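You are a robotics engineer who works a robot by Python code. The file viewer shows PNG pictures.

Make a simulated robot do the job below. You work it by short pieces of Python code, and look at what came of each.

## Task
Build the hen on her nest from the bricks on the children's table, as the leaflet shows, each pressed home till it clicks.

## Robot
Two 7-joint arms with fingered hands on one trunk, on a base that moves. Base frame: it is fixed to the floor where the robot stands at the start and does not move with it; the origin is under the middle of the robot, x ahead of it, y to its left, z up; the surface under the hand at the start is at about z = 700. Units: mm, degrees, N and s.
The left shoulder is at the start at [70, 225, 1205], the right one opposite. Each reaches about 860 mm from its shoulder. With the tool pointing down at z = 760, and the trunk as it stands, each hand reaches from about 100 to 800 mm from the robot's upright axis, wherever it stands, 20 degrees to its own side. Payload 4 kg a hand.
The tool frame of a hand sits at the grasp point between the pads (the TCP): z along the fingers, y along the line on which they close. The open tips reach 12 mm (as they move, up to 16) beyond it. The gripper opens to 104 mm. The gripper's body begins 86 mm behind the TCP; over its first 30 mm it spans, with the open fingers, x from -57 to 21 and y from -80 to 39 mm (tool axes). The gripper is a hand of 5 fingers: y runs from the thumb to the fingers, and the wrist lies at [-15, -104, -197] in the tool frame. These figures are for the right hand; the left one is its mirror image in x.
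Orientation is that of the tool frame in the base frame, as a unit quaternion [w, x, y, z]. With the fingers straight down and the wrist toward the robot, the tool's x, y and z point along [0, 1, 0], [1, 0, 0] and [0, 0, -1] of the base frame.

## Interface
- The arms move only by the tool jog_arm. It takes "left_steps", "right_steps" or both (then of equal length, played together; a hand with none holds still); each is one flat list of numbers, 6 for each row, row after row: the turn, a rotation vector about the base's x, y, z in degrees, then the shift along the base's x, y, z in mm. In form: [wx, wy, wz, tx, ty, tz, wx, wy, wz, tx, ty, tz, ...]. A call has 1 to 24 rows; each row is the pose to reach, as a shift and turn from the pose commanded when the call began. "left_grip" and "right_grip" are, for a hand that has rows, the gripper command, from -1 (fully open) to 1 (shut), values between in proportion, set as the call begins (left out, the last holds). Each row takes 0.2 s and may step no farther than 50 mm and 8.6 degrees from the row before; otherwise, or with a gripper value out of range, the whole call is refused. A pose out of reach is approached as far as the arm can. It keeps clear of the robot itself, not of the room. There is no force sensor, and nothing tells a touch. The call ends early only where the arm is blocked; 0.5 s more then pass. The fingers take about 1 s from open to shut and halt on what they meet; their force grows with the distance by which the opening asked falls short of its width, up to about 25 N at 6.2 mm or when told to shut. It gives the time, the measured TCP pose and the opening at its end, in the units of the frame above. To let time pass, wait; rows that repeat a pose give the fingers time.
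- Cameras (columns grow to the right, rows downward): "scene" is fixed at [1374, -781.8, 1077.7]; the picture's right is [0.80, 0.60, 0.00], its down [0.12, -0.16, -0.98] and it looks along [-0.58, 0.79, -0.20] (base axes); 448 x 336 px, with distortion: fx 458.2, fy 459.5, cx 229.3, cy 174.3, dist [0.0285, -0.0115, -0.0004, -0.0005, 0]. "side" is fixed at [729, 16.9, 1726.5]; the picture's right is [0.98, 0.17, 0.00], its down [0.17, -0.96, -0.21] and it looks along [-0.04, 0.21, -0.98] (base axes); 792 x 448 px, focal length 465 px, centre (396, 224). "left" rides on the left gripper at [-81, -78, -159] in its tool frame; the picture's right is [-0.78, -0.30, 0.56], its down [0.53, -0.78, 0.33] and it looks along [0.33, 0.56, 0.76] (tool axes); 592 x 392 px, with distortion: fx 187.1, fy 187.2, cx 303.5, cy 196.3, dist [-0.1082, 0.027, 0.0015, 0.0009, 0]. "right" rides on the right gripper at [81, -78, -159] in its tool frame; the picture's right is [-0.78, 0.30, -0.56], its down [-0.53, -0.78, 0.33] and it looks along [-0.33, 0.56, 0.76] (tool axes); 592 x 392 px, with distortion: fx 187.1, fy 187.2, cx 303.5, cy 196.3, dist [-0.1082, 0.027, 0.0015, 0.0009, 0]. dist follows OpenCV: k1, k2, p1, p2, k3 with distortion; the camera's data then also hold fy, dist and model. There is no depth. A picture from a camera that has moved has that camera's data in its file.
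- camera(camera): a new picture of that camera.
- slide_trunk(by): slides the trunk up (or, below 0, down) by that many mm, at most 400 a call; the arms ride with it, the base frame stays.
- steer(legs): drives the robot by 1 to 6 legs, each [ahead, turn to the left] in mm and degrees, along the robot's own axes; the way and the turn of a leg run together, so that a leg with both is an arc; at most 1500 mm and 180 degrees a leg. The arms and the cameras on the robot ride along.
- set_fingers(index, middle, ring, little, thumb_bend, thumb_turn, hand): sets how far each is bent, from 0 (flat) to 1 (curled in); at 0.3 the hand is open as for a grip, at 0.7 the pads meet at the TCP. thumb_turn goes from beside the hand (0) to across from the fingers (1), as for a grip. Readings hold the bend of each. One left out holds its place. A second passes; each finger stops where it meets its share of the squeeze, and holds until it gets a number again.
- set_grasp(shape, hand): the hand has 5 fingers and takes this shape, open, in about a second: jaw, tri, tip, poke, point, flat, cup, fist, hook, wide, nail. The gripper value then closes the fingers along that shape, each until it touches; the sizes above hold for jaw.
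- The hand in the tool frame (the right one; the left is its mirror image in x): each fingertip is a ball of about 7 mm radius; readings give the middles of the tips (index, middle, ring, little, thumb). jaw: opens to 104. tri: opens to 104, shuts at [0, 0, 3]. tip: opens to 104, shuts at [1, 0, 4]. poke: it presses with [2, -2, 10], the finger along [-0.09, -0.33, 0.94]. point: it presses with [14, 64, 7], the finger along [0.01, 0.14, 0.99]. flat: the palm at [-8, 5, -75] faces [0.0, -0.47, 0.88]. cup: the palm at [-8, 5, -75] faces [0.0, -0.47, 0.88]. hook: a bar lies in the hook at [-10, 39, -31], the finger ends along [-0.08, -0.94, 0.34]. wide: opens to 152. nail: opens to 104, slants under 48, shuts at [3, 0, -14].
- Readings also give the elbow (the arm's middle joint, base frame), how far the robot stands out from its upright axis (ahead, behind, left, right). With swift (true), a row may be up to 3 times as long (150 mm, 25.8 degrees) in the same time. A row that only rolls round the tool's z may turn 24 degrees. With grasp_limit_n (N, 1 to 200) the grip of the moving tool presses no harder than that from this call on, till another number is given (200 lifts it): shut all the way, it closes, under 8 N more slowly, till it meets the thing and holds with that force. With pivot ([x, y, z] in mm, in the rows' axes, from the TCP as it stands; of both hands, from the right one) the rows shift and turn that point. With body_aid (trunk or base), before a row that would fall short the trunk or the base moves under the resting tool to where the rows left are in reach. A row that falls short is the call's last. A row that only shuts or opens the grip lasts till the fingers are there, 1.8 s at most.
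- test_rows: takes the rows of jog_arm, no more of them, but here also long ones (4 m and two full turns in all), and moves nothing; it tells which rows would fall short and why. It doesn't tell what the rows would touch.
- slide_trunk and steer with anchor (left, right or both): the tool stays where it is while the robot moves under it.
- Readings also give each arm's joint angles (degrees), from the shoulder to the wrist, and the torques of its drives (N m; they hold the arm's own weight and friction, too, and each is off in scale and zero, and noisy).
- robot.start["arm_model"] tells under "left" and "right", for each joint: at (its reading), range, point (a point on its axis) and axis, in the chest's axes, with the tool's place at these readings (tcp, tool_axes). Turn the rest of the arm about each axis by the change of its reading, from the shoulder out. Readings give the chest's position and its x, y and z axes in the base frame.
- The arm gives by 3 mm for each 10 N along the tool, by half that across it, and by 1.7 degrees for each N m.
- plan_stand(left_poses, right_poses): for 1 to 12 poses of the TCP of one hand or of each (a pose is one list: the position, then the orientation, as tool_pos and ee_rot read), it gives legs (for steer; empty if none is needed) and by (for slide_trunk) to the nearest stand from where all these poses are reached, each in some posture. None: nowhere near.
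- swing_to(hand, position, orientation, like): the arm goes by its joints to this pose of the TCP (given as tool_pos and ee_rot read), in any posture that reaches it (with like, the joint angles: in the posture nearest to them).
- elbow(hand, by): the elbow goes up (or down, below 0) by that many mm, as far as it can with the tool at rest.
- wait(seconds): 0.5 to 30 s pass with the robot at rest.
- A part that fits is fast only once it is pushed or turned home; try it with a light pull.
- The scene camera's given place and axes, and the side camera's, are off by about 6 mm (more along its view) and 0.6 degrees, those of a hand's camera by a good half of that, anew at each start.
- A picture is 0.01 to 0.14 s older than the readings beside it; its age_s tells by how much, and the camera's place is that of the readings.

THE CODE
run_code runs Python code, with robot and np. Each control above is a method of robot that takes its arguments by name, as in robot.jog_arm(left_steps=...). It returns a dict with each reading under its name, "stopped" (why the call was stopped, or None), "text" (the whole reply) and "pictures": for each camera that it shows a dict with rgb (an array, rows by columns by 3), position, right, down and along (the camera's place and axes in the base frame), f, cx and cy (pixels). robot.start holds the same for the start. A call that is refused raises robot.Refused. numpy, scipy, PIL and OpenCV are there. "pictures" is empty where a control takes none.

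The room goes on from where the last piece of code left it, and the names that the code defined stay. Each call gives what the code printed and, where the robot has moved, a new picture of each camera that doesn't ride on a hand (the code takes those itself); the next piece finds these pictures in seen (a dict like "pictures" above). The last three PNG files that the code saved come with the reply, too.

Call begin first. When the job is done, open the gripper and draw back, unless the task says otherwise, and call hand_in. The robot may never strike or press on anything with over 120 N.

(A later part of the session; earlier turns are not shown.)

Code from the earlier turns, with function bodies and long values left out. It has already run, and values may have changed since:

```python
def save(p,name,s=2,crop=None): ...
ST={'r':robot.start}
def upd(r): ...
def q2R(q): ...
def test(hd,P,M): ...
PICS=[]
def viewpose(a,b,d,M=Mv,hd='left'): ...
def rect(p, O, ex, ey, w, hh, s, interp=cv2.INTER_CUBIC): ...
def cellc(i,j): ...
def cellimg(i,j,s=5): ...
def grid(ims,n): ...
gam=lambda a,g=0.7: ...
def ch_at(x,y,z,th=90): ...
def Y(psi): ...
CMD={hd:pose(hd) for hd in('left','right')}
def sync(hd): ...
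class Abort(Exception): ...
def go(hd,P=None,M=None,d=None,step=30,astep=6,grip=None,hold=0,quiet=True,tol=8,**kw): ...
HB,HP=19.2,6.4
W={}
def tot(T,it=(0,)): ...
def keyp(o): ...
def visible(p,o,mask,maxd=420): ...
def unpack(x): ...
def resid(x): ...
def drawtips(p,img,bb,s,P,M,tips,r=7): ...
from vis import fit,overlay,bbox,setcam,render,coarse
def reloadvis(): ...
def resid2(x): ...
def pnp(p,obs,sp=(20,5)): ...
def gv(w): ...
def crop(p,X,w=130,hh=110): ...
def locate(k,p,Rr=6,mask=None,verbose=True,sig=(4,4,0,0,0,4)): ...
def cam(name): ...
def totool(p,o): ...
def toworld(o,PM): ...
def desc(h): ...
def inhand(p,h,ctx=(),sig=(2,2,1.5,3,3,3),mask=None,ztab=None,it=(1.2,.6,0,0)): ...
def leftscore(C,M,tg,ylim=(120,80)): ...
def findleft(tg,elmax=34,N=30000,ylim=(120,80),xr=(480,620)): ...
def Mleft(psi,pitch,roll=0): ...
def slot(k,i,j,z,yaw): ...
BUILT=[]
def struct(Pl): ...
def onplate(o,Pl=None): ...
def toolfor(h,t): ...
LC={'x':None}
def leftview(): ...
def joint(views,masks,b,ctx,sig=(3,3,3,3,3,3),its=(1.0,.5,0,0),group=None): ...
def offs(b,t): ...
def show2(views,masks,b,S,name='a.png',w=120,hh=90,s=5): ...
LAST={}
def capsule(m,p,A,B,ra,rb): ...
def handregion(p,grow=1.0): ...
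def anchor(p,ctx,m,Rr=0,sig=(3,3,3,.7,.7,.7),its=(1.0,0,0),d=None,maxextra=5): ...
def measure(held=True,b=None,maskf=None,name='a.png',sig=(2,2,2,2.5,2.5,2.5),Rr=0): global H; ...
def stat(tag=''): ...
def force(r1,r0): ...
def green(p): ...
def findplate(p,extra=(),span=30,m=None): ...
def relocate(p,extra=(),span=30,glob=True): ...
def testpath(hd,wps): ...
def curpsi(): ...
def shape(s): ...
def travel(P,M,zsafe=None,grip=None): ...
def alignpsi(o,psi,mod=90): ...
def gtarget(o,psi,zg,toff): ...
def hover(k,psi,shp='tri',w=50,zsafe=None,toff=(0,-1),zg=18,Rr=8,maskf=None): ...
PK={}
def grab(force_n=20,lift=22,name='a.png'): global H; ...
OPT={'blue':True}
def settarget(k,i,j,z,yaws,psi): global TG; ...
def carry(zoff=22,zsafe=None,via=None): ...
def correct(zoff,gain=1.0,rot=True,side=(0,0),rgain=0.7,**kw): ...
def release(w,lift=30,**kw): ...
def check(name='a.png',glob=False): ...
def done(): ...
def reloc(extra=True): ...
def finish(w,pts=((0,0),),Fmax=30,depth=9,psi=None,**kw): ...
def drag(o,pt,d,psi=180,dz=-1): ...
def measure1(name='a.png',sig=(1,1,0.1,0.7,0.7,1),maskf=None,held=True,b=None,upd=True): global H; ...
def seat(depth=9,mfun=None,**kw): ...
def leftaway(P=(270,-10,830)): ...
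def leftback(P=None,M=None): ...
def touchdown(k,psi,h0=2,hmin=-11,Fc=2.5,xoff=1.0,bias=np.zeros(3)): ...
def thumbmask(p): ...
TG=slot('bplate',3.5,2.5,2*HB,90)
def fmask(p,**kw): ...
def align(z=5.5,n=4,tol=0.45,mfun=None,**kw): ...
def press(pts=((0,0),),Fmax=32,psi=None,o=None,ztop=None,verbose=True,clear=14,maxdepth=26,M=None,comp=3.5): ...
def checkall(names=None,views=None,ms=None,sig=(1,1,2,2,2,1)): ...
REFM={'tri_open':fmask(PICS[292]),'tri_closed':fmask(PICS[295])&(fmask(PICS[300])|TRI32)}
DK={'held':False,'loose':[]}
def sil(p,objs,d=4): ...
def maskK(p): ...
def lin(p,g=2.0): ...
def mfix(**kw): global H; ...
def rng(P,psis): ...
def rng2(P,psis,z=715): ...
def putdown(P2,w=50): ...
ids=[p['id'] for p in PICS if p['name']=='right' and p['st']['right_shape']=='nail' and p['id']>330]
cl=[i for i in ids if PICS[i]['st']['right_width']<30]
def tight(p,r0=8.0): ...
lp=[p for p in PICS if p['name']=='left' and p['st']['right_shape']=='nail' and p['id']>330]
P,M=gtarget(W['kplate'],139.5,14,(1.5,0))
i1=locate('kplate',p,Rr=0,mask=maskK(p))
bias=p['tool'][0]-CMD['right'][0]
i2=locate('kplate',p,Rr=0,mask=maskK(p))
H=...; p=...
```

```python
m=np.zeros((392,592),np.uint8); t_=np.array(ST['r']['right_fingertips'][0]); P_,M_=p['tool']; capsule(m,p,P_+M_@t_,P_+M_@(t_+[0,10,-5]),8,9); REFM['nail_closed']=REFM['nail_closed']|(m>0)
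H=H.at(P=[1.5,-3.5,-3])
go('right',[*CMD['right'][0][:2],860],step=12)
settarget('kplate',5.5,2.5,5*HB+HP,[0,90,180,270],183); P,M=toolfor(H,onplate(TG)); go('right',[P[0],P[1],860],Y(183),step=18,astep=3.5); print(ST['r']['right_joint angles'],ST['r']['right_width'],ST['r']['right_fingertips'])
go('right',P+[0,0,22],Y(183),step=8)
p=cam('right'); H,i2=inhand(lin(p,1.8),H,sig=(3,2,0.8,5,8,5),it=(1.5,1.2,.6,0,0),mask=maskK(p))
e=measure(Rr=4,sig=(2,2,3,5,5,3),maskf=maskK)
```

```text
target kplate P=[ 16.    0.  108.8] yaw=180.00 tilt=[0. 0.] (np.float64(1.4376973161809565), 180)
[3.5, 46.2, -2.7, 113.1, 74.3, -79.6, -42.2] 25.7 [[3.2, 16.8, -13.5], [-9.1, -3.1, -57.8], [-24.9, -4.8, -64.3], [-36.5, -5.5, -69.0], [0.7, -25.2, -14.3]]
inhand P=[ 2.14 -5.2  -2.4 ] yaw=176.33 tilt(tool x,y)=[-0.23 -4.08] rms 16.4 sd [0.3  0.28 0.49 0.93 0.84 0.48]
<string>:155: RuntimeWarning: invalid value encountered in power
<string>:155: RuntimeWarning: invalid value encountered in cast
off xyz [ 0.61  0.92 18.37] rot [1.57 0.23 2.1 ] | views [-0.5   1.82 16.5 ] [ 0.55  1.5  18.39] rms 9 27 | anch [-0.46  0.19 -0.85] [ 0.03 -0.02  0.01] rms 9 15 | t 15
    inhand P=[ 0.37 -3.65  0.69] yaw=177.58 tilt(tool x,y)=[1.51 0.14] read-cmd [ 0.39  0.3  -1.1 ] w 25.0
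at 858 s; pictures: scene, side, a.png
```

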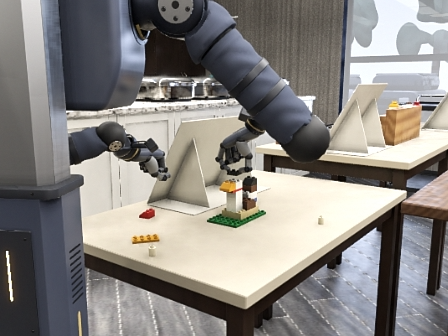

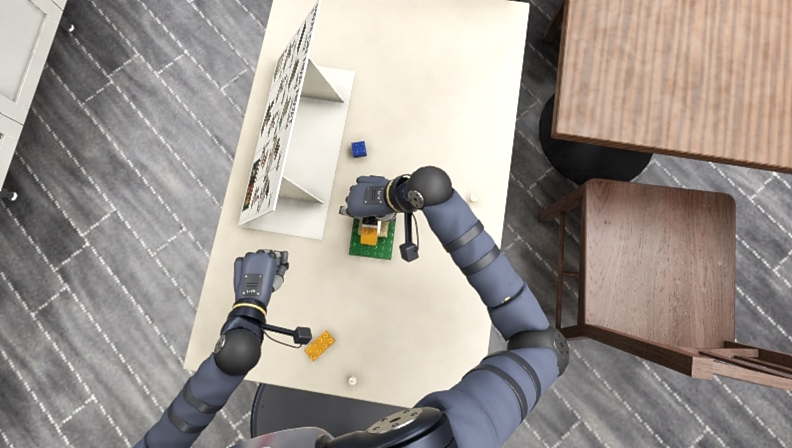

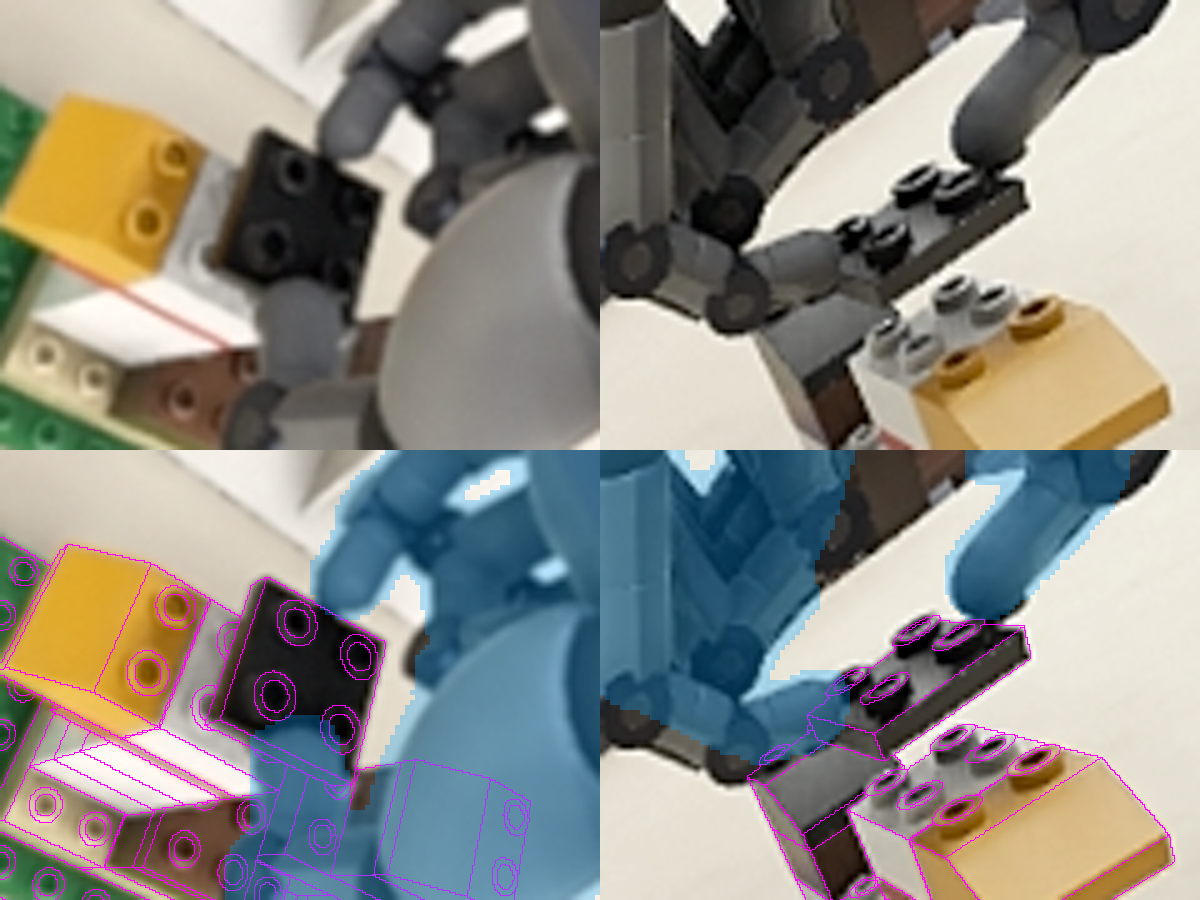

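```python
def lin(p,g=2.0):
    q=dict(p); q['rgb']=(255*(np.clip(p['rgb'],0,255)/255.)**g).astype(np.float32); return q
def mlin(g=1.7,sig=(1.5,1.5,1.5,1.5,1.5,1.5),name='a.png',held=True,**kw):
    global H
    e=measure(sig=sig,maskf=maskK,name=None,held=held,**kw); qr,ql=LAST['views']; S=struct(W['plate']); t=onplate(TG)
    b,fs,sd=joint([lin(qr,g),lin(ql,g)],LAST['ms'],LAST['b'],S,np.array(sig)*0.6,its=(0,0)); e=offs(b,t); LAST.update(b=b,e=e)
    if held: H=totool(qr,b)
    print('   LIN',e,[offs(f['objs'][0],t)[:3] for f in fs],desc(H) if held else '')
    if name: show2([qr,ql],LAST['ms'],b,S,name)
    return e
qr,ql=LAST['views']; S=struct(W['plate']); t=onplate(TG)
b,fs,sd=joint([lin(qr,1.7),lin(ql,1.7)],LAST['ms'],LAST['b'],S,(1,1,1,1.5,1.5,1.5),its=(0.5,0,0)); print(offs(b,t),[offs(f['objs'][0],t) for f in fs]); LAST.update(b=b,e=offs(b,t)); H=totool(qr,b)
correct(9); e=mlin()
```

```text
[ 0.4   0.94 18.53  2.4   0.18  1.95] [array([-0.2 ,  1.44, 17.61,  3.4 , -0.41,  1.48]), array([ 0.54,  1.33, 18.43,  2.6 ,  0.59,  2.66])]
off xyz [ 0.27 -0.44  8.7 ] rot [ 0.51 -0.34  1.02] | views [-0.22 -0.01  7.86] [ 0.38 -0.21  8.74] rms 7 39 | anch [-0.02 -0.02  0.52] [-0.09  0.04 -0.07] rms 8 15 | t 18
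    inhand P=[ 0.3  -3.56  0.86] yaw=177.36 tilt(tool x,y)=[2.1  0.58] read-cmd [ 0.88 -0.46  0.94] w 25.0
   LIN [ 0.11 -0.41  8.96  1.09 -0.01  0.89] [array([-0.24, -0.11,  8.44]), array([ 0.35, -0.3 ,  8.82])] inhand P=[ 0.27 -3.4   0.6 ] yaw=177.49 tilt(tool x,y)=[2.69 0.26]
at 859 s; pictures: scene, side, a.png
```

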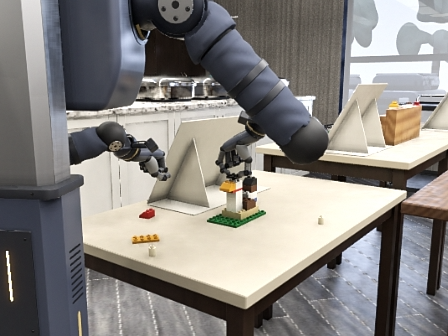

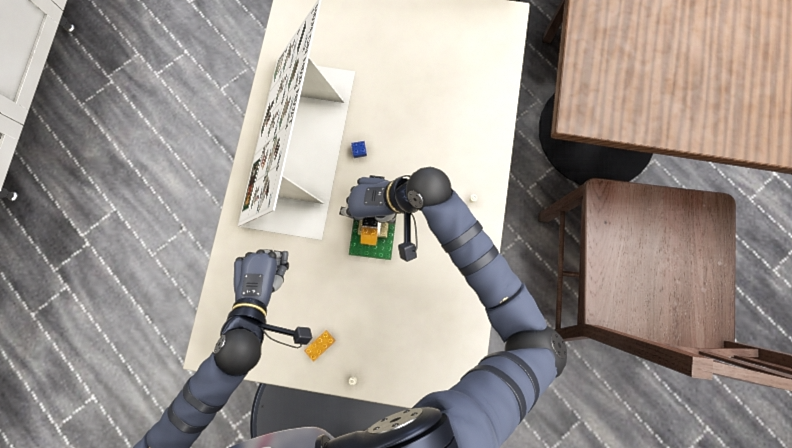

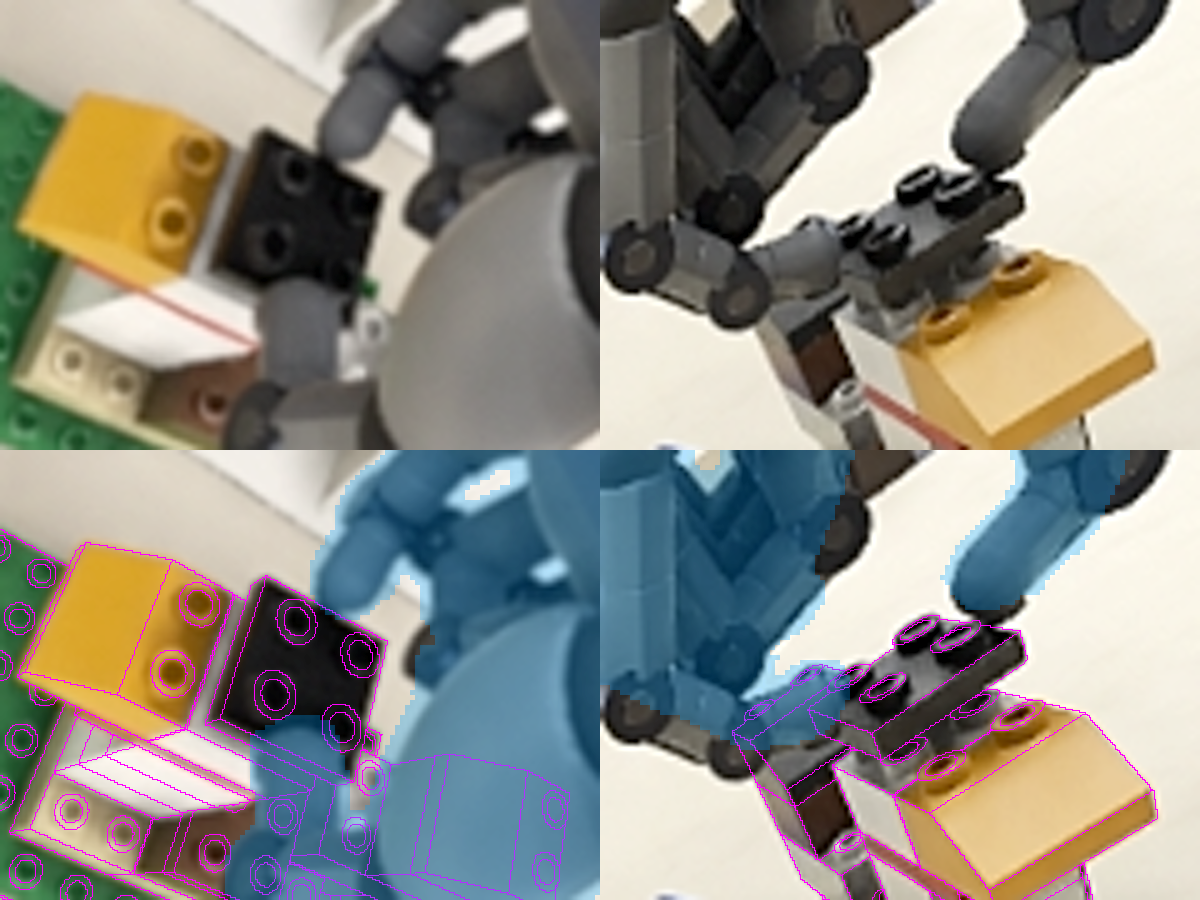

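```python
ok=align(n=3,mfun=mlin,sig=(1,1,1,0.7,0.7,0.7),name=None); print(ok)
if ok:
    r0=ST['r']; r=go('right',d=[0,0,-(LAST['e'][2]-2.7)-2.7],step=1.2,tol=20); print(force(r,r0)); e=mlin()
else: show2(LAST['views'],LAST['ms'],LAST['b'],struct(W['plate']))
```

```text
off xyz [ 0.33 -0.56  5.47] rot [-0.69 -0.31  0.55] | views [ 0.   -0.27  4.86] [ 0.26 -0.32  5.53] rms 6 29 | anch [-0.77  0.66 -1.08] [ 0.12 -0.03 -0.02] rms 9 16 | t 17
    inhand P=[ 0.35 -3.59  0.8 ] yaw=177.32 tilt(tool x,y)=[1.96 0.45] read-cmd [-0.26  0.15 -1.2 ] w 25.0
   LIN [ 0.12 -0.46  5.66 -0.31  0.08  0.59] [array([ 0.19, -0.51,  5.79]), array([ 0.18, -0.42,  5.61])] inhand P=[ 0.25 -3.38  0.6 ] yaw=177.27 tilt(tool x,y)=[2.36 0.06]
off xyz [-0.03  0.25  4.83] rot [-0.89 -0.52  0.57] | views [-0.31  0.51  4.33] [-0.06  0.39  4.91] rms 6 32 | anch [-0.65  0.33 -0.57] [ 0.    0.11 -0.09] rms 8 16 | t 19
    inhand P=[ 0.31 -3.6   0.79] yaw=177.27 tilt(tool x,y)=[1.74 0.57] read-cmd [-0.19 -0.22 -0.84] w 25.0
   LIN [-0.23  0.33  5.05 -0.41 -0.19  0.58] [array([-0.33,  0.42,  4.9 ]), array([-0.13,  0.41,  4.97])] inhand P=[ 0.24 -3.4   0.57] yaw=177.25 tilt(tool x,y)=[2.22 0.25]
True
[-1.18 -0.03  3.49]
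off xyz [0.09 0.05 2.84] rot [-1.26 -0.15 -0.07] | views [-0.17  0.28  2.39] [0.23 0.39 2.75] rms 6 29 | anch [ 0.12 -0.33 -1.54] [-0.2   0.12 -0.11] rms 9 16 | t 16
    inhand P=[ 0.41 -3.53  0.63] yaw=177.81 tilt(tool x,y)=[1.28 0.22] read-cmd [ 1.11 -0.82  1.21] w 25.2
   LIN [-0.03 -0.01  3.18 -1.07  0.49 -0.04] [array([ 0.04, -0.06,  3.34]), array([0.22, 0.14, 2.88])] inhand P=[ 0.48 -3.41  0.29] yaw=177.77 tilt(tool x,y)=[ 1.47 -0.42]
at 862 s; pictures: scene, side, a.png
```

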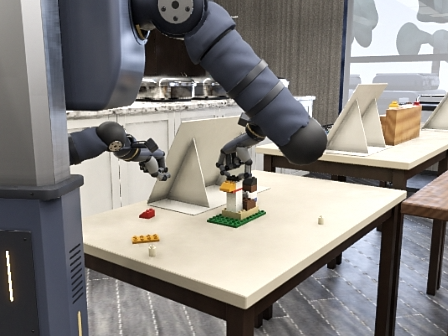

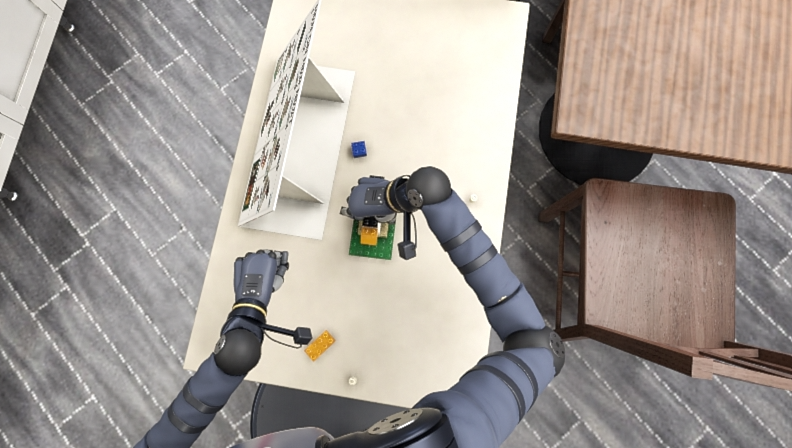

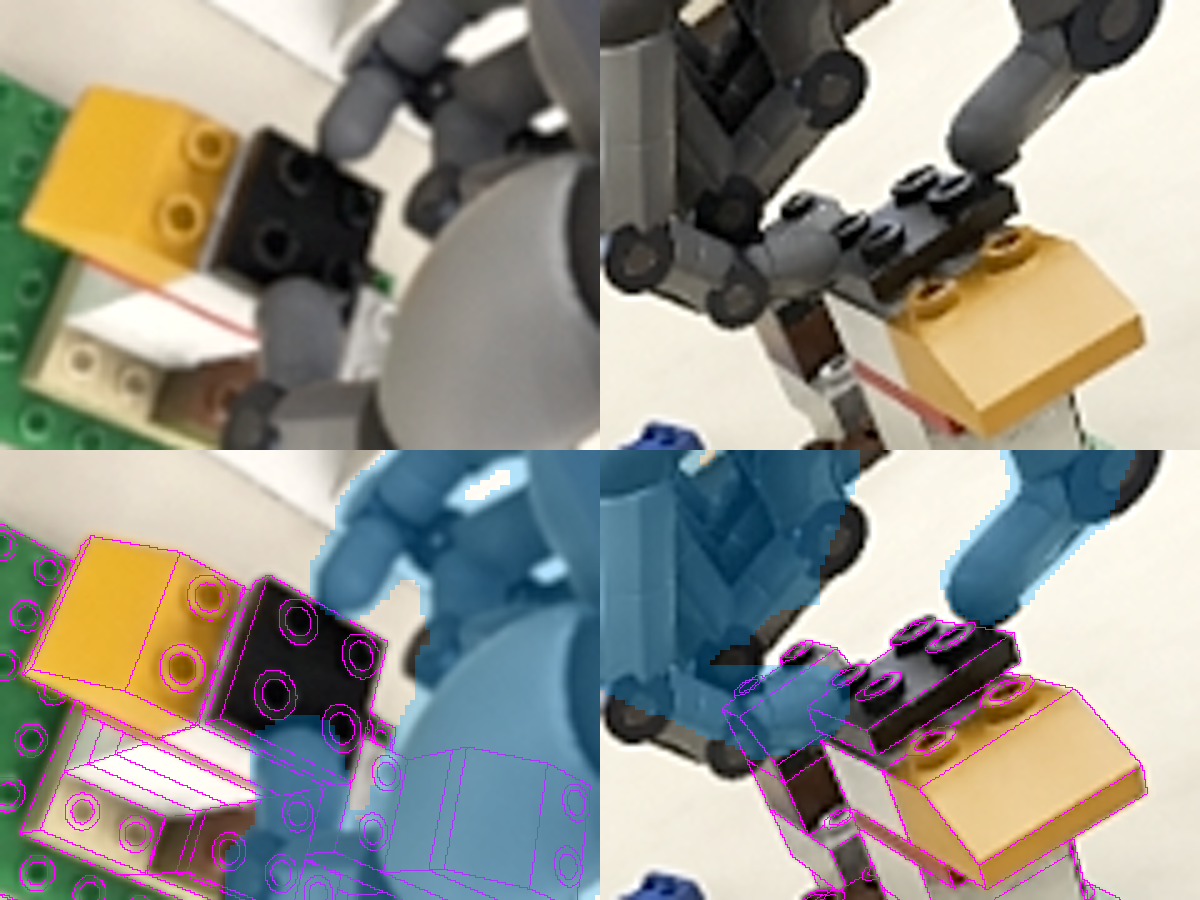

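```python
go('right',d=[0,0,1.2],step=1.3,tol=20); r=go('right',grip=gv(37),hold=1); print(r['right_width']); go('right',d=[0,0,32],step=6)
DK.update(held=False,tg=True); e=mlin(held=False,b=LAST['b'])
```

```text
37.6
off xyz [ 0.13 -0.3   2.82] rot [-0.82 -0.53  0.09] | views [ 0.18 -0.37  2.81] [0.09 0.16 2.8 ] rms 7 20 | anch [ 0.02 -0.44 -0.24] [ 0.19 -0.3  -0.04] rms 8 12 | t 21
   LIN [-0.04 -0.4   2.99 -0.32 -0.21 -0.01] [array([ 0.37, -0.74,  3.81]), array([0.13, 0.16, 2.75])]
at 865 s; pictures: scene, side, a.png
```

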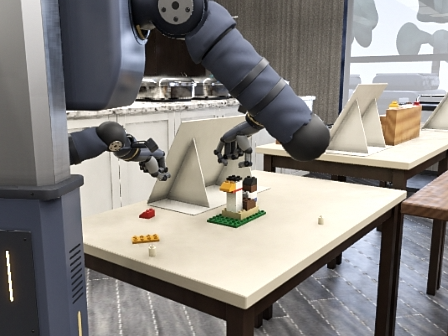

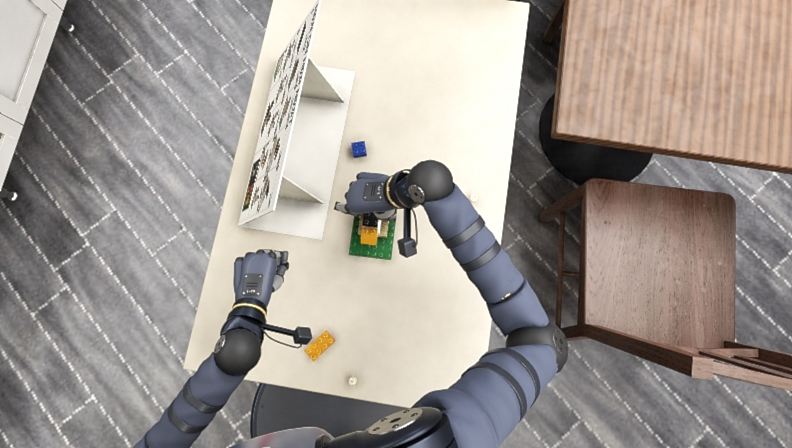

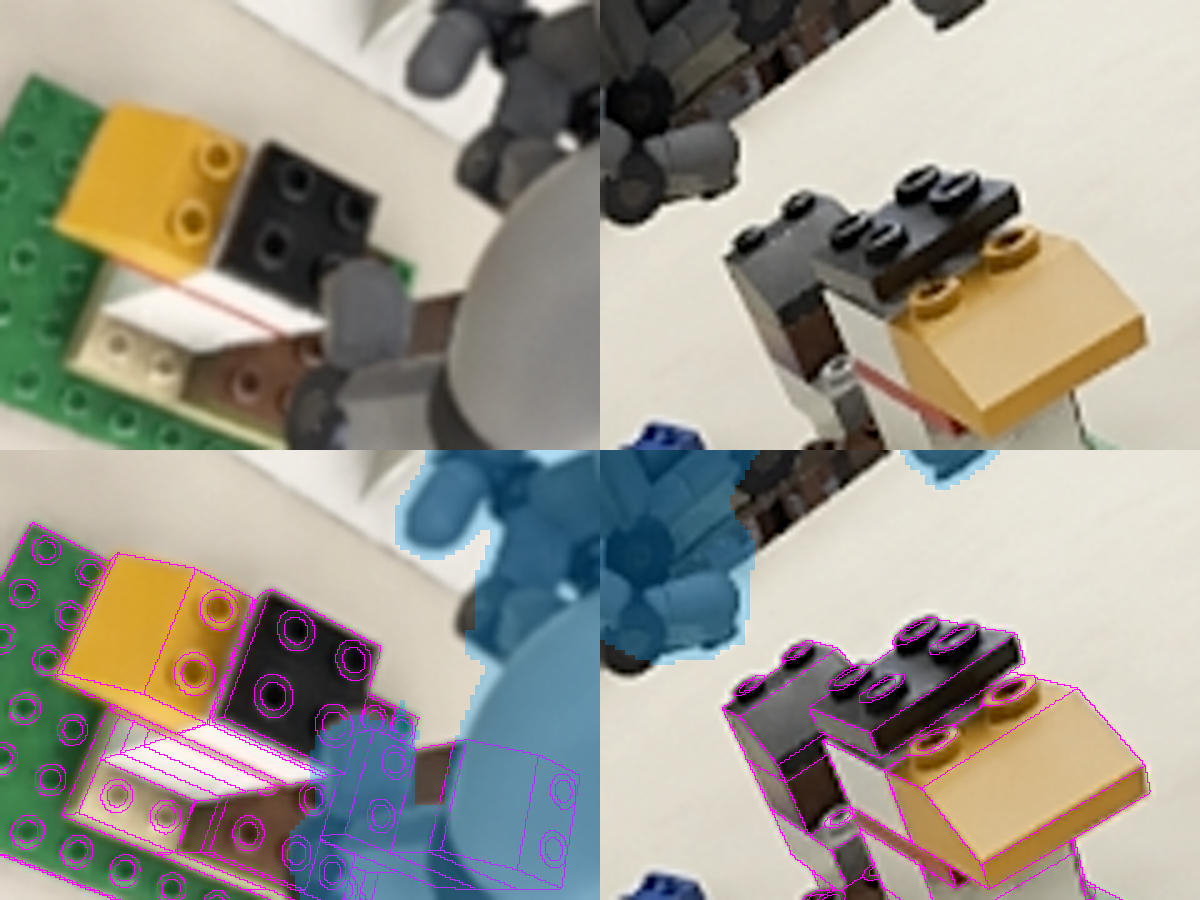

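```python
go('right',[*CMD['right'][0][:2],865],Y(183)); OPT['thumb']=False
press([(0,0)],Fmax=26,psi=183); img=reloc(); LC['x']=None
e=mlin(held=False,b=onplate(TG).at(P=onplate(TG).P+[0,0,.7]))
```

```text
press (0, 0) free tip [2.4 1.3 2.9] | dz -4 tip [ 1.8 -1.5  3. ] F 11 ; dz -11 tip [ 0.2 -1.   2.6] F 21 ; dz -13 tip [-1.7 -0.1  2.8] F 24 ; dz -15 tip [ 1.6 -1.1  1.4] F 27 | after [2.2, 1.5, 3.8]
plate plate P=[640.48 215.21 697.11] yaw=-85.01 tilt=[0. 0.] moved [ 2.74 -0.64 -1.81] coarse err [-1.4   1.06 -1.81  0.    0.    0.75] rms 8.3
off xyz [-0.01  0.04 -0.43] rot [ 0.43  0.35 -0.09] | views [-0.41  0.23 -1.57] [-0.04  0.29 -0.39] rms 6 19 | anch [ 0.05 -0.03  0.19] [ 0.3  -5.21  1.17] rms 11 14 | t 40
   LIN [-0.15 -0.1  -0.24  0.72  0.77 -0.04] [array([-0.47,  0.09, -1.02]), array([-0.29, -0.45, -0.03])]
at 880 s; pictures: scene, side, a.png
```

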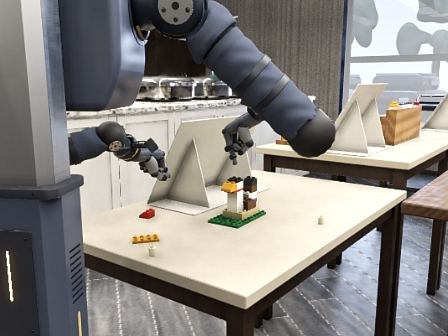

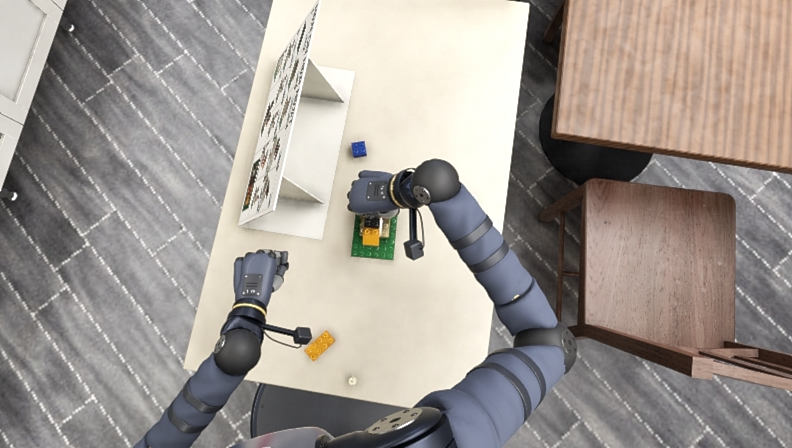

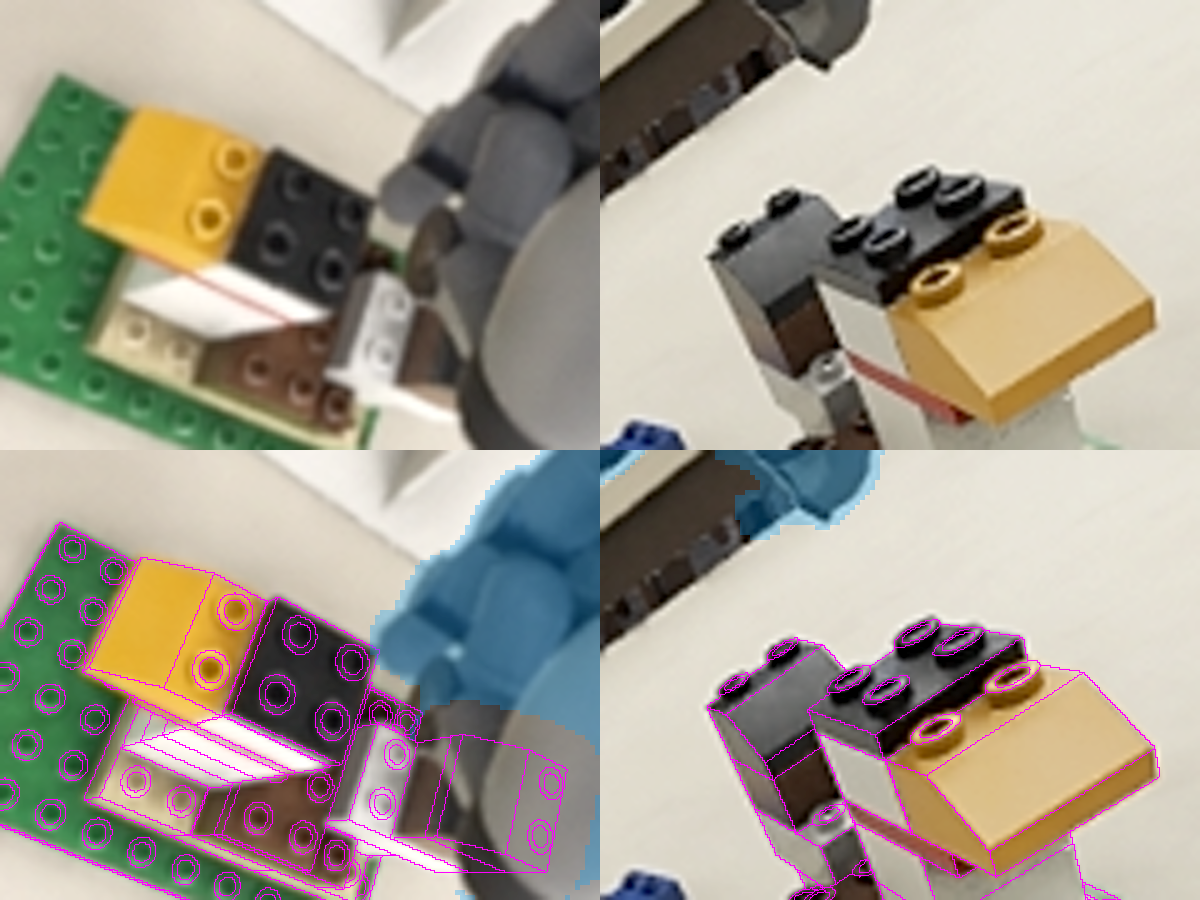

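```python
done(); DK.update(tg=False)
def maskK(p):
    st=p['st']; tool=p['tool'] if p['name']=='right' else (np.array(st['right_tool_pos']),q2R(st['right_ee_rot']))
    objs=[W[k] for k in DK['loose']]+[onplate(o) for o in BUILT if o.name=='kplate' or (o.name=='kslope' and p['name']!='right')]
    if DK['held']: objs.append(toworld(H,tool))
    if DK.get('tg'): objs.append(onplate(TG))
    base=fmask(p); pr=sil(p,objs,DK.get('d',5)); key=st['right_shape']+('_open' if st['right_width']>36 else '_closed')
    t=REFM[key] if p['name']=='right' and key in REFM else tight(p)
    return (base&~pr)|(t&pr&(base|(p['name']=='right')))
leftaway((170,-60,860)); go('right',[620,130,880],Y(175))
print(testpath('right',[(np.array([520,80,860.]),Y(145)),(np.array([430,60,800.]),Y(102)),(np.array([430,66,714.]),Y(102))]))
```

```text
['tanA', 'tanB', 'tanC', 'w22a', 'w24', 'b13a', 'b13b', 'bplate', 'w23', 'w22b', 'b22', 'w22c', 'kslope', 'rplate', 'w22d', 'oslope', 'kplate']
['every row is in reach']
at 884 s; pictures: scene, side
```

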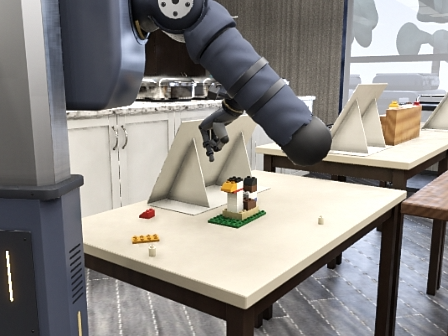

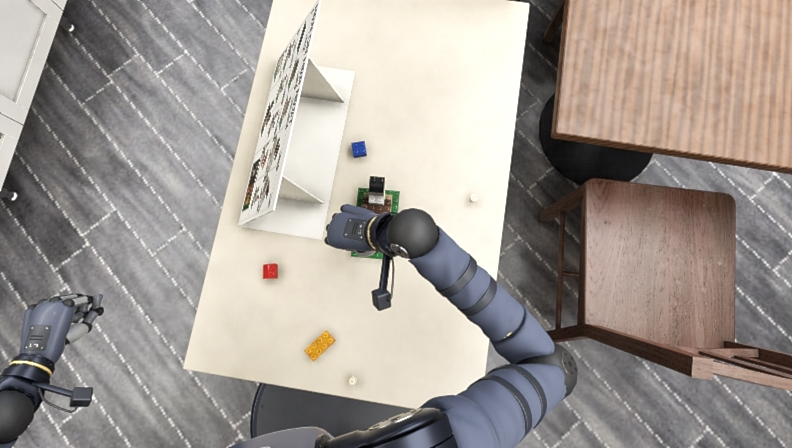

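```python
for P,ps in [((590,60,870),165),((520,30,820),135),((440,45,785),105)]:
    r=go('right',P,Y(ps),step=30,astep=6); print(r['right_joint angles'],r['right_elbow'])
shape('tri'); go('right',grip=gv(50))
hover('rslope',102,w=50,zsafe=780,toff=(4,-1),zg=15.5,Rr=10); print(ST['r']['right_elbow'])
```

```text
[-11.7, 36.7, -8.9, 143.2, 42.2, -80.1, -6.0] [956.4, -68.1, 941.9]
[-15.3, 12.7, -29.0, 137.6, -7.2, -82.4, 16.2] [855.5, -164.1, 887.6]
[-0.8, 2.6, -44.9, 116.2, -30.1, -92.8, 52.9] [765.9, -123.7, 877.0]
locate rslope P=[432.49  67.06 699.7 ] yaw=-167.62 tilt=[0. 0.] moved [3.59 0.78 0.  ] 0.22 rms 7.0
locate rslope P=[432.6   66.22 699.7 ] yaw=-167.97 tilt=[0. 0.] moved [ 0.11 -0.84  0.  ] -0.36 rms 9.3
inhand P=[ 3.99 -1.51 39.09] yaw=0.29 tilt(tool x,y)=[-0. -0.] [4.8, 7.6, -48.2, 107.0, -25.0, -88.7, 63.9]
[774.9, -86.4, 878.5]
at 893 s; pictures: scene, side, a.png
```

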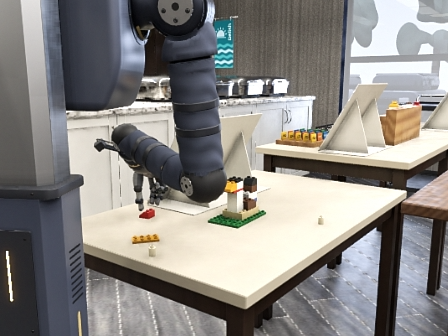

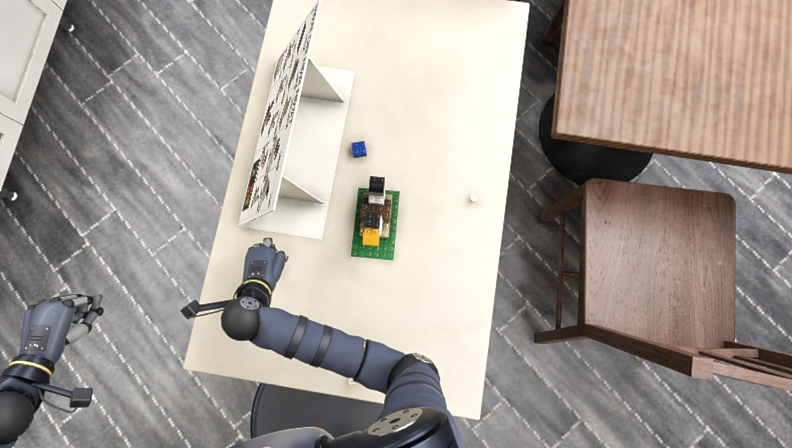

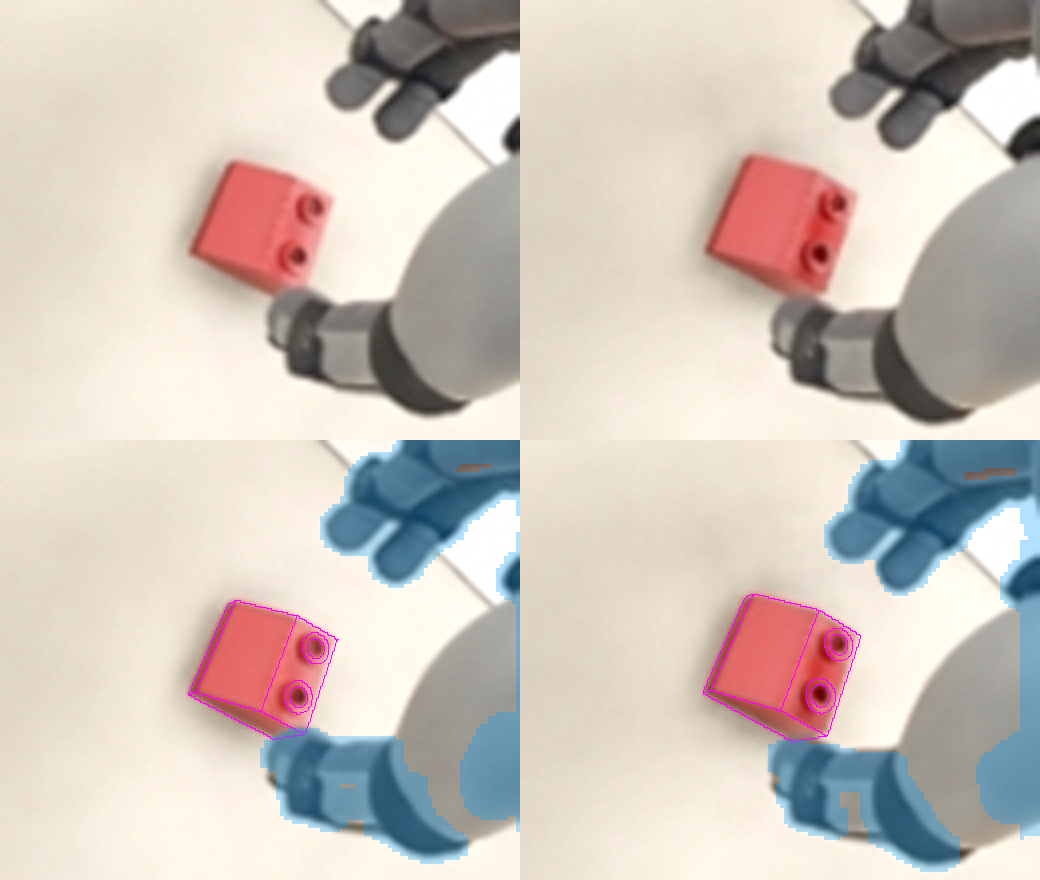

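```python
grab(name='b.png')
wps=[((440,45,785),105),((520,35,820),138),((595,85,865),168),((660,140,868),175),((750,165,865),150),((815,230,865),90),((815,230,865),38),((815,210,790),35)]
print(testpath('right',[(np.array(P,float),Y(ps)) for P,ps in wps]))
for P,ps in wps:
    r=go('right',P,Y(ps),step=30,astep=6); print(r['right_joint angles'],r['right_elbow'],r['right_width'])
p=cam('right'); H,i2=inhand(p,H); save(p,'a.png',2)
```

```text
locate rslope P=[432.    66.12 699.7 ] yaw=-168.17 tilt=[0. 0.] moved [-0.6  -0.11  0.  ] -0.2 rms 9.1
before inhand P=[ 4.19 -1.1  15.72] yaw=0.38 tilt(tool x,y)=[-0. -0.]
w 25.1 [ 8.8 19.2  4.7] [-9.2 19.1  4. ] [ -0.7 -22.7   3.1]
inhand P=[ 3.43  0.18 17.01] yaw=-1.83 tilt(tool x,y)=[-2.19 -0.38] rms 13.2 sd [0.21 0.27 0.45 0.78 0.85 0.58]
['every row is in reach']
[4.2, 7.2, -50.0, 116.0, -25.8, -96.0, 59.7] [773.2, -90.4, 878.6] 25.1
[1.7, 33.3, -45.9, 137.4, 1.6, -82.4, 39.4] [903.3, -31.0, 921.0] 25.1
[7.4, 66.2, -34.5, 138.3, 49.0, -55.0, 10.7] [1011.2, 41.9, 1066.8] 25.1
[5.1, 84.5, -32.5, 128.6, 79.3, -36.8, -18.0] [1043.0, 44.2, 1165.4] 25.1
[13.3, 104.7, -57.1, 129.6, 50.5, -11.7, 27.2] [1050.5, 24.7, 1274.8] 25.1
[42.9, 99.5, -80.8, 130.9, 23.4, -51.6, 95.5] [1063.2, 13.0, 1233.1] 25.1
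[46.6, 81.9, -74.2, 126.8, 40.4, -96.8, 132.6] [1022.7, 71.8, 1163.2] 25.1
[41.9, 75.7, -82.3, 120.9, 33.3, -92.5, 142.4] [1006.3, 82.2, 1128.7] 25.1
inhand P=[ 2.58  0.56 18.25] yaw=-1.48 tilt(tool x,y)=[ 0.91 -0.87] rms 11.7 sd [0.23 0.1  0.34 0.71 0.84 0.53]
at 910 s; pictures: scene, side, b.png, a.png
```

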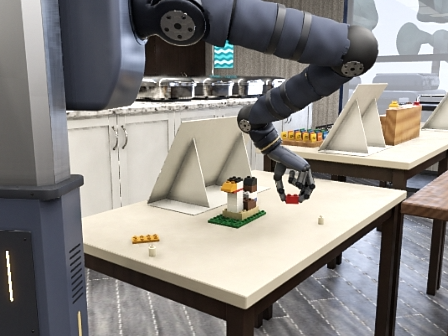

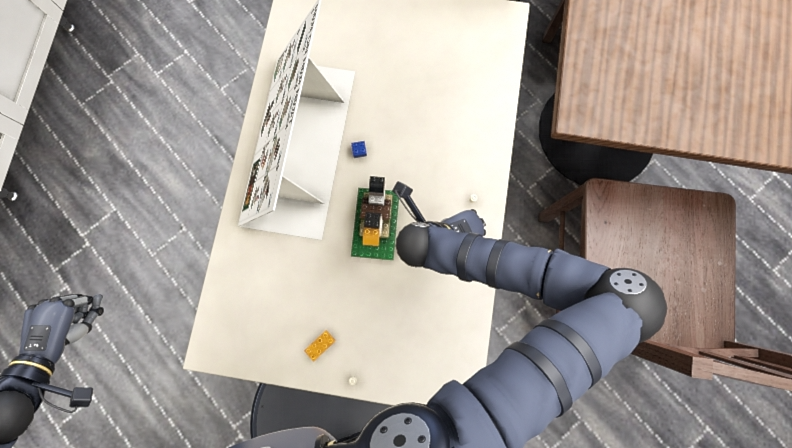

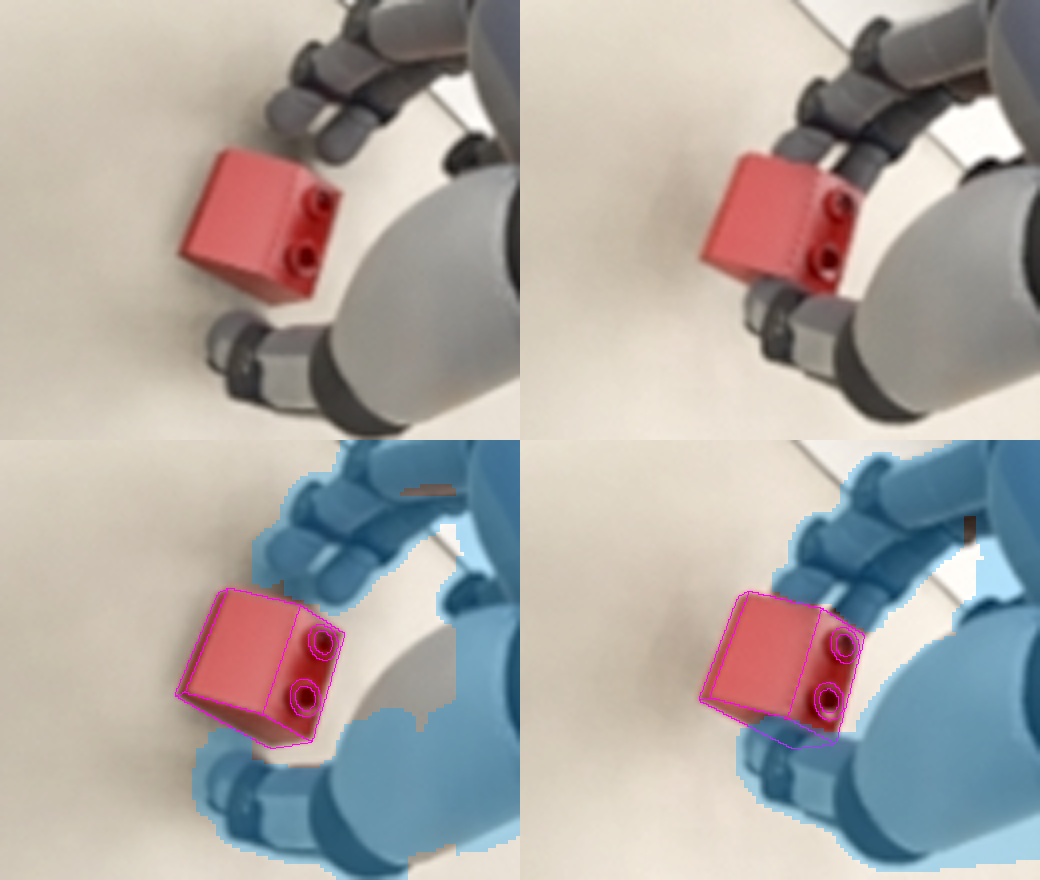

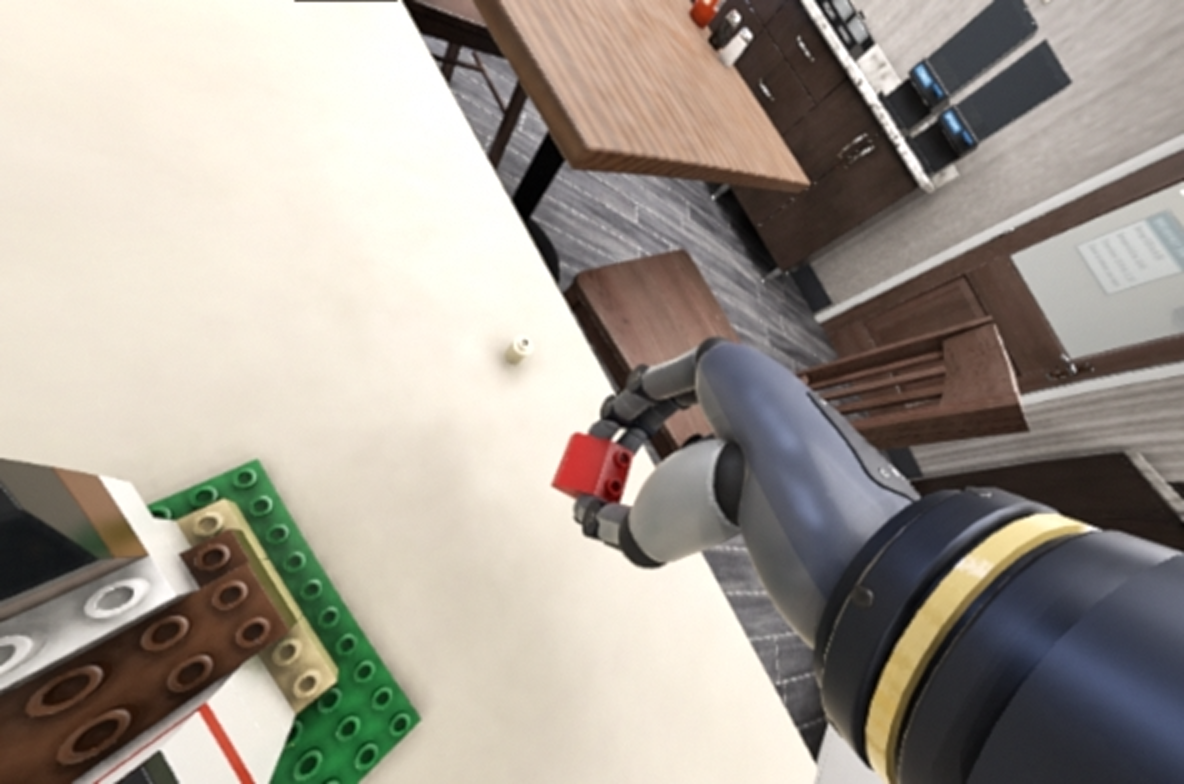

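```python
print(testpath('right',[(np.array([815,210,712.]),Y(35))]))
H=H.at(P=[H.P[0],H.P[1],17.0]); im=putdown((815,210)); save(im,'a.png',1); print(ST['r']['right_joint angles'],ST['r']['right_elbow'])
r=go('right',[820,210,850],step=25); print(r['right_joint angles'],r['right_elbow'])
```

```text
['every row is in reach']
19.2 F 0.8 | 17.7 F 3.0 | 
locate rslope P=[811.73 211.38 699.7 ] yaw=125.98 tilt=[0. 0.] moved [-2.89 -0.7   0.  ] -0.55 rms 8.6
[37.8, 72.2, -82.3, 115.9, 30.0, -89.6, 143.8] [996.1, 86.0, 1112.2]
[43.4, 81.8, -75.1, 128.3, 39.1, -97.3, 138.1] [1024.4, 68.3, 1160.6]
at 918 s; pictures: scene, side, a.png
```

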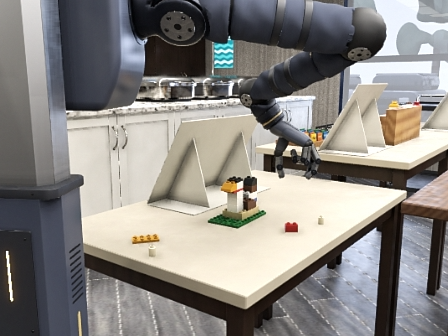

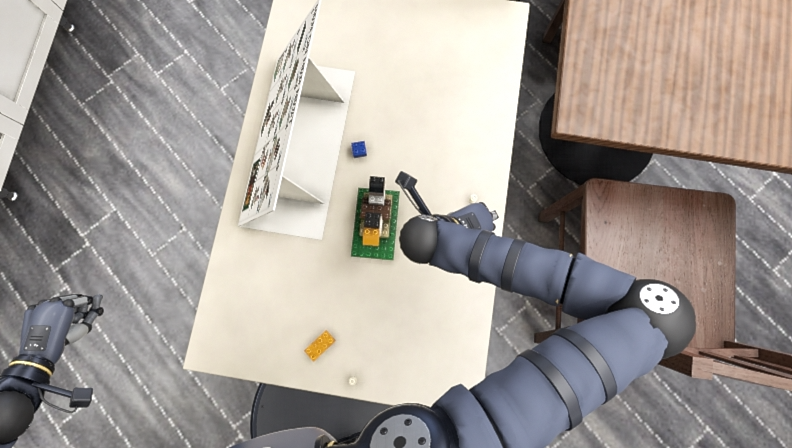

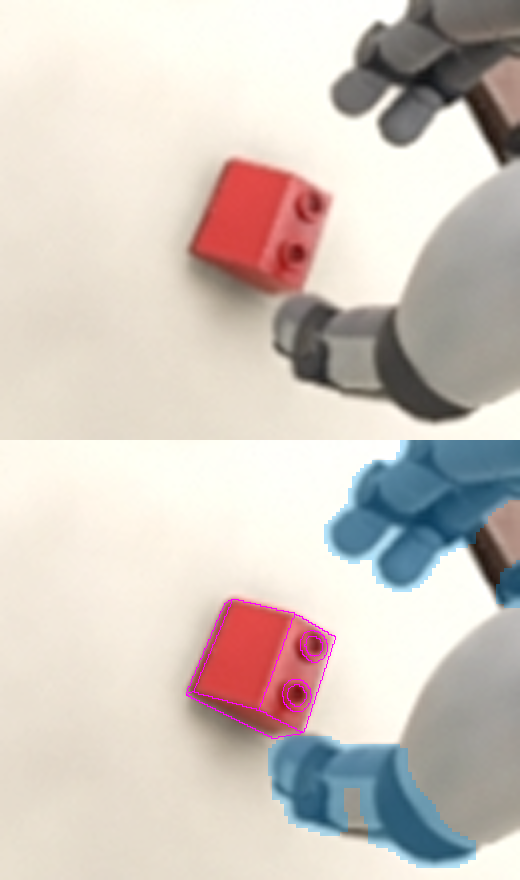

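```python
for i in range(2):
    upd(robot.elbow(hand='right',by=-115)); sync('right'); print(ST['r']['right_joint angles'],ST['r']['right_elbow'],CMD['right'][0])
```

```text
[-9.2, 64.3, -11.7, 128.3, 24.9, -109.5, 118.1] [1024.8, 9.2, 1058.0] [820.  208.5 849.8]
[-12.2, 47.5, 0.2, 128.2, 10.4, -114.8, 99.8] [991.4, -39.9, 981.0] [819.6 208.6 849.9]
at 921 s; pictures: scene, side
```

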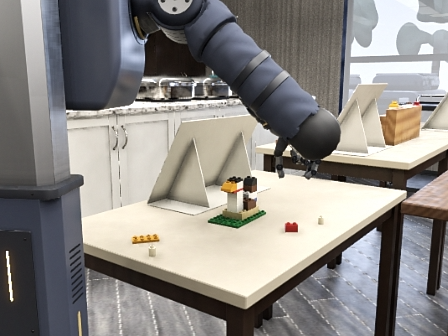

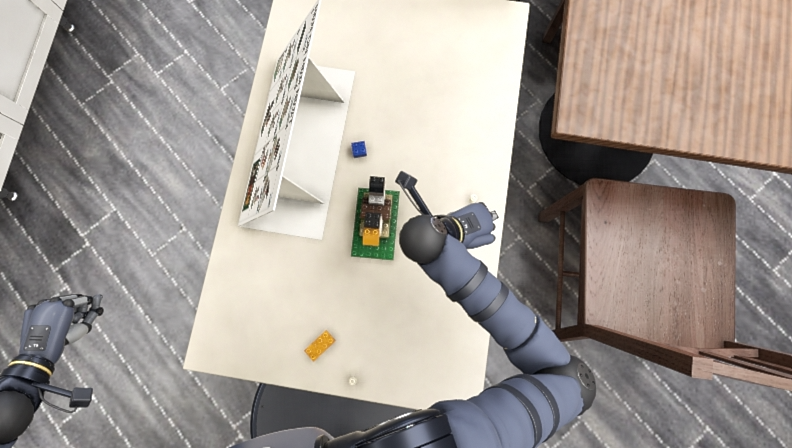

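```python
def lowelbow(zt=975):
    z=ST['r']['right_elbow'][2]
    if z>zt+15:
        c=CMD['right']; upd(robot.elbow(hand='right',by=float(zt-z))); sync('right')
    print(ST['r']['right_joint angles'],ST['r']['right_elbow'])
for ps,zt in ((70,930),(110,940),(150,960),(190,990)):
    r=go('right',[815,210,830],Y(ps),astep=7); lowelbow(zt)
hover('rslope',216,w=50,zsafe=800,toff=(-4,-1),zg=15.5); print(ST['r']['right_elbow'])
```

```text
[-23.7, 28.2, 18.9, 131.0, 5.0, -87.8, 51.1] [959.3, -141.7, 934.9]
[-27.9, 25.6, 33.7, 126.7, 36.9, -72.4, 1.2] [962.4, -165.1, 938.5]
[-26.5, 35.7, 36.1, 114.0, 69.5, -76.4, -42.0] [992.5, -120.5, 962.7]
[-18.5, 48.8, 25.4, 99.9, 88.0, -89.0, -76.7] [1012.2, -49.7, 999.1]
locate rslope P=[812.72 212.51 699.7 ] yaw=126.29 tilt=[0. 0.] moved [0.98 1.13 0.  ] 0.3 rms 7.0
locate rslope P=[811.58 211.87 699.7 ] yaw=125.90 tilt=[0. 0.] moved [-1.14 -0.63  0.  ] -0.39 rms 7.2
inhand P=[-3.81 -1.1  40.  ] yaw=-179.56 tilt(tool x,y)=[-0. -0.] [-4.9, 49.1, 4.1, 81.7, 85.2, -93.2, -106.6]
[984.8, -8.9, 988.9]
at 934 s; pictures: scene, side, a.png
```

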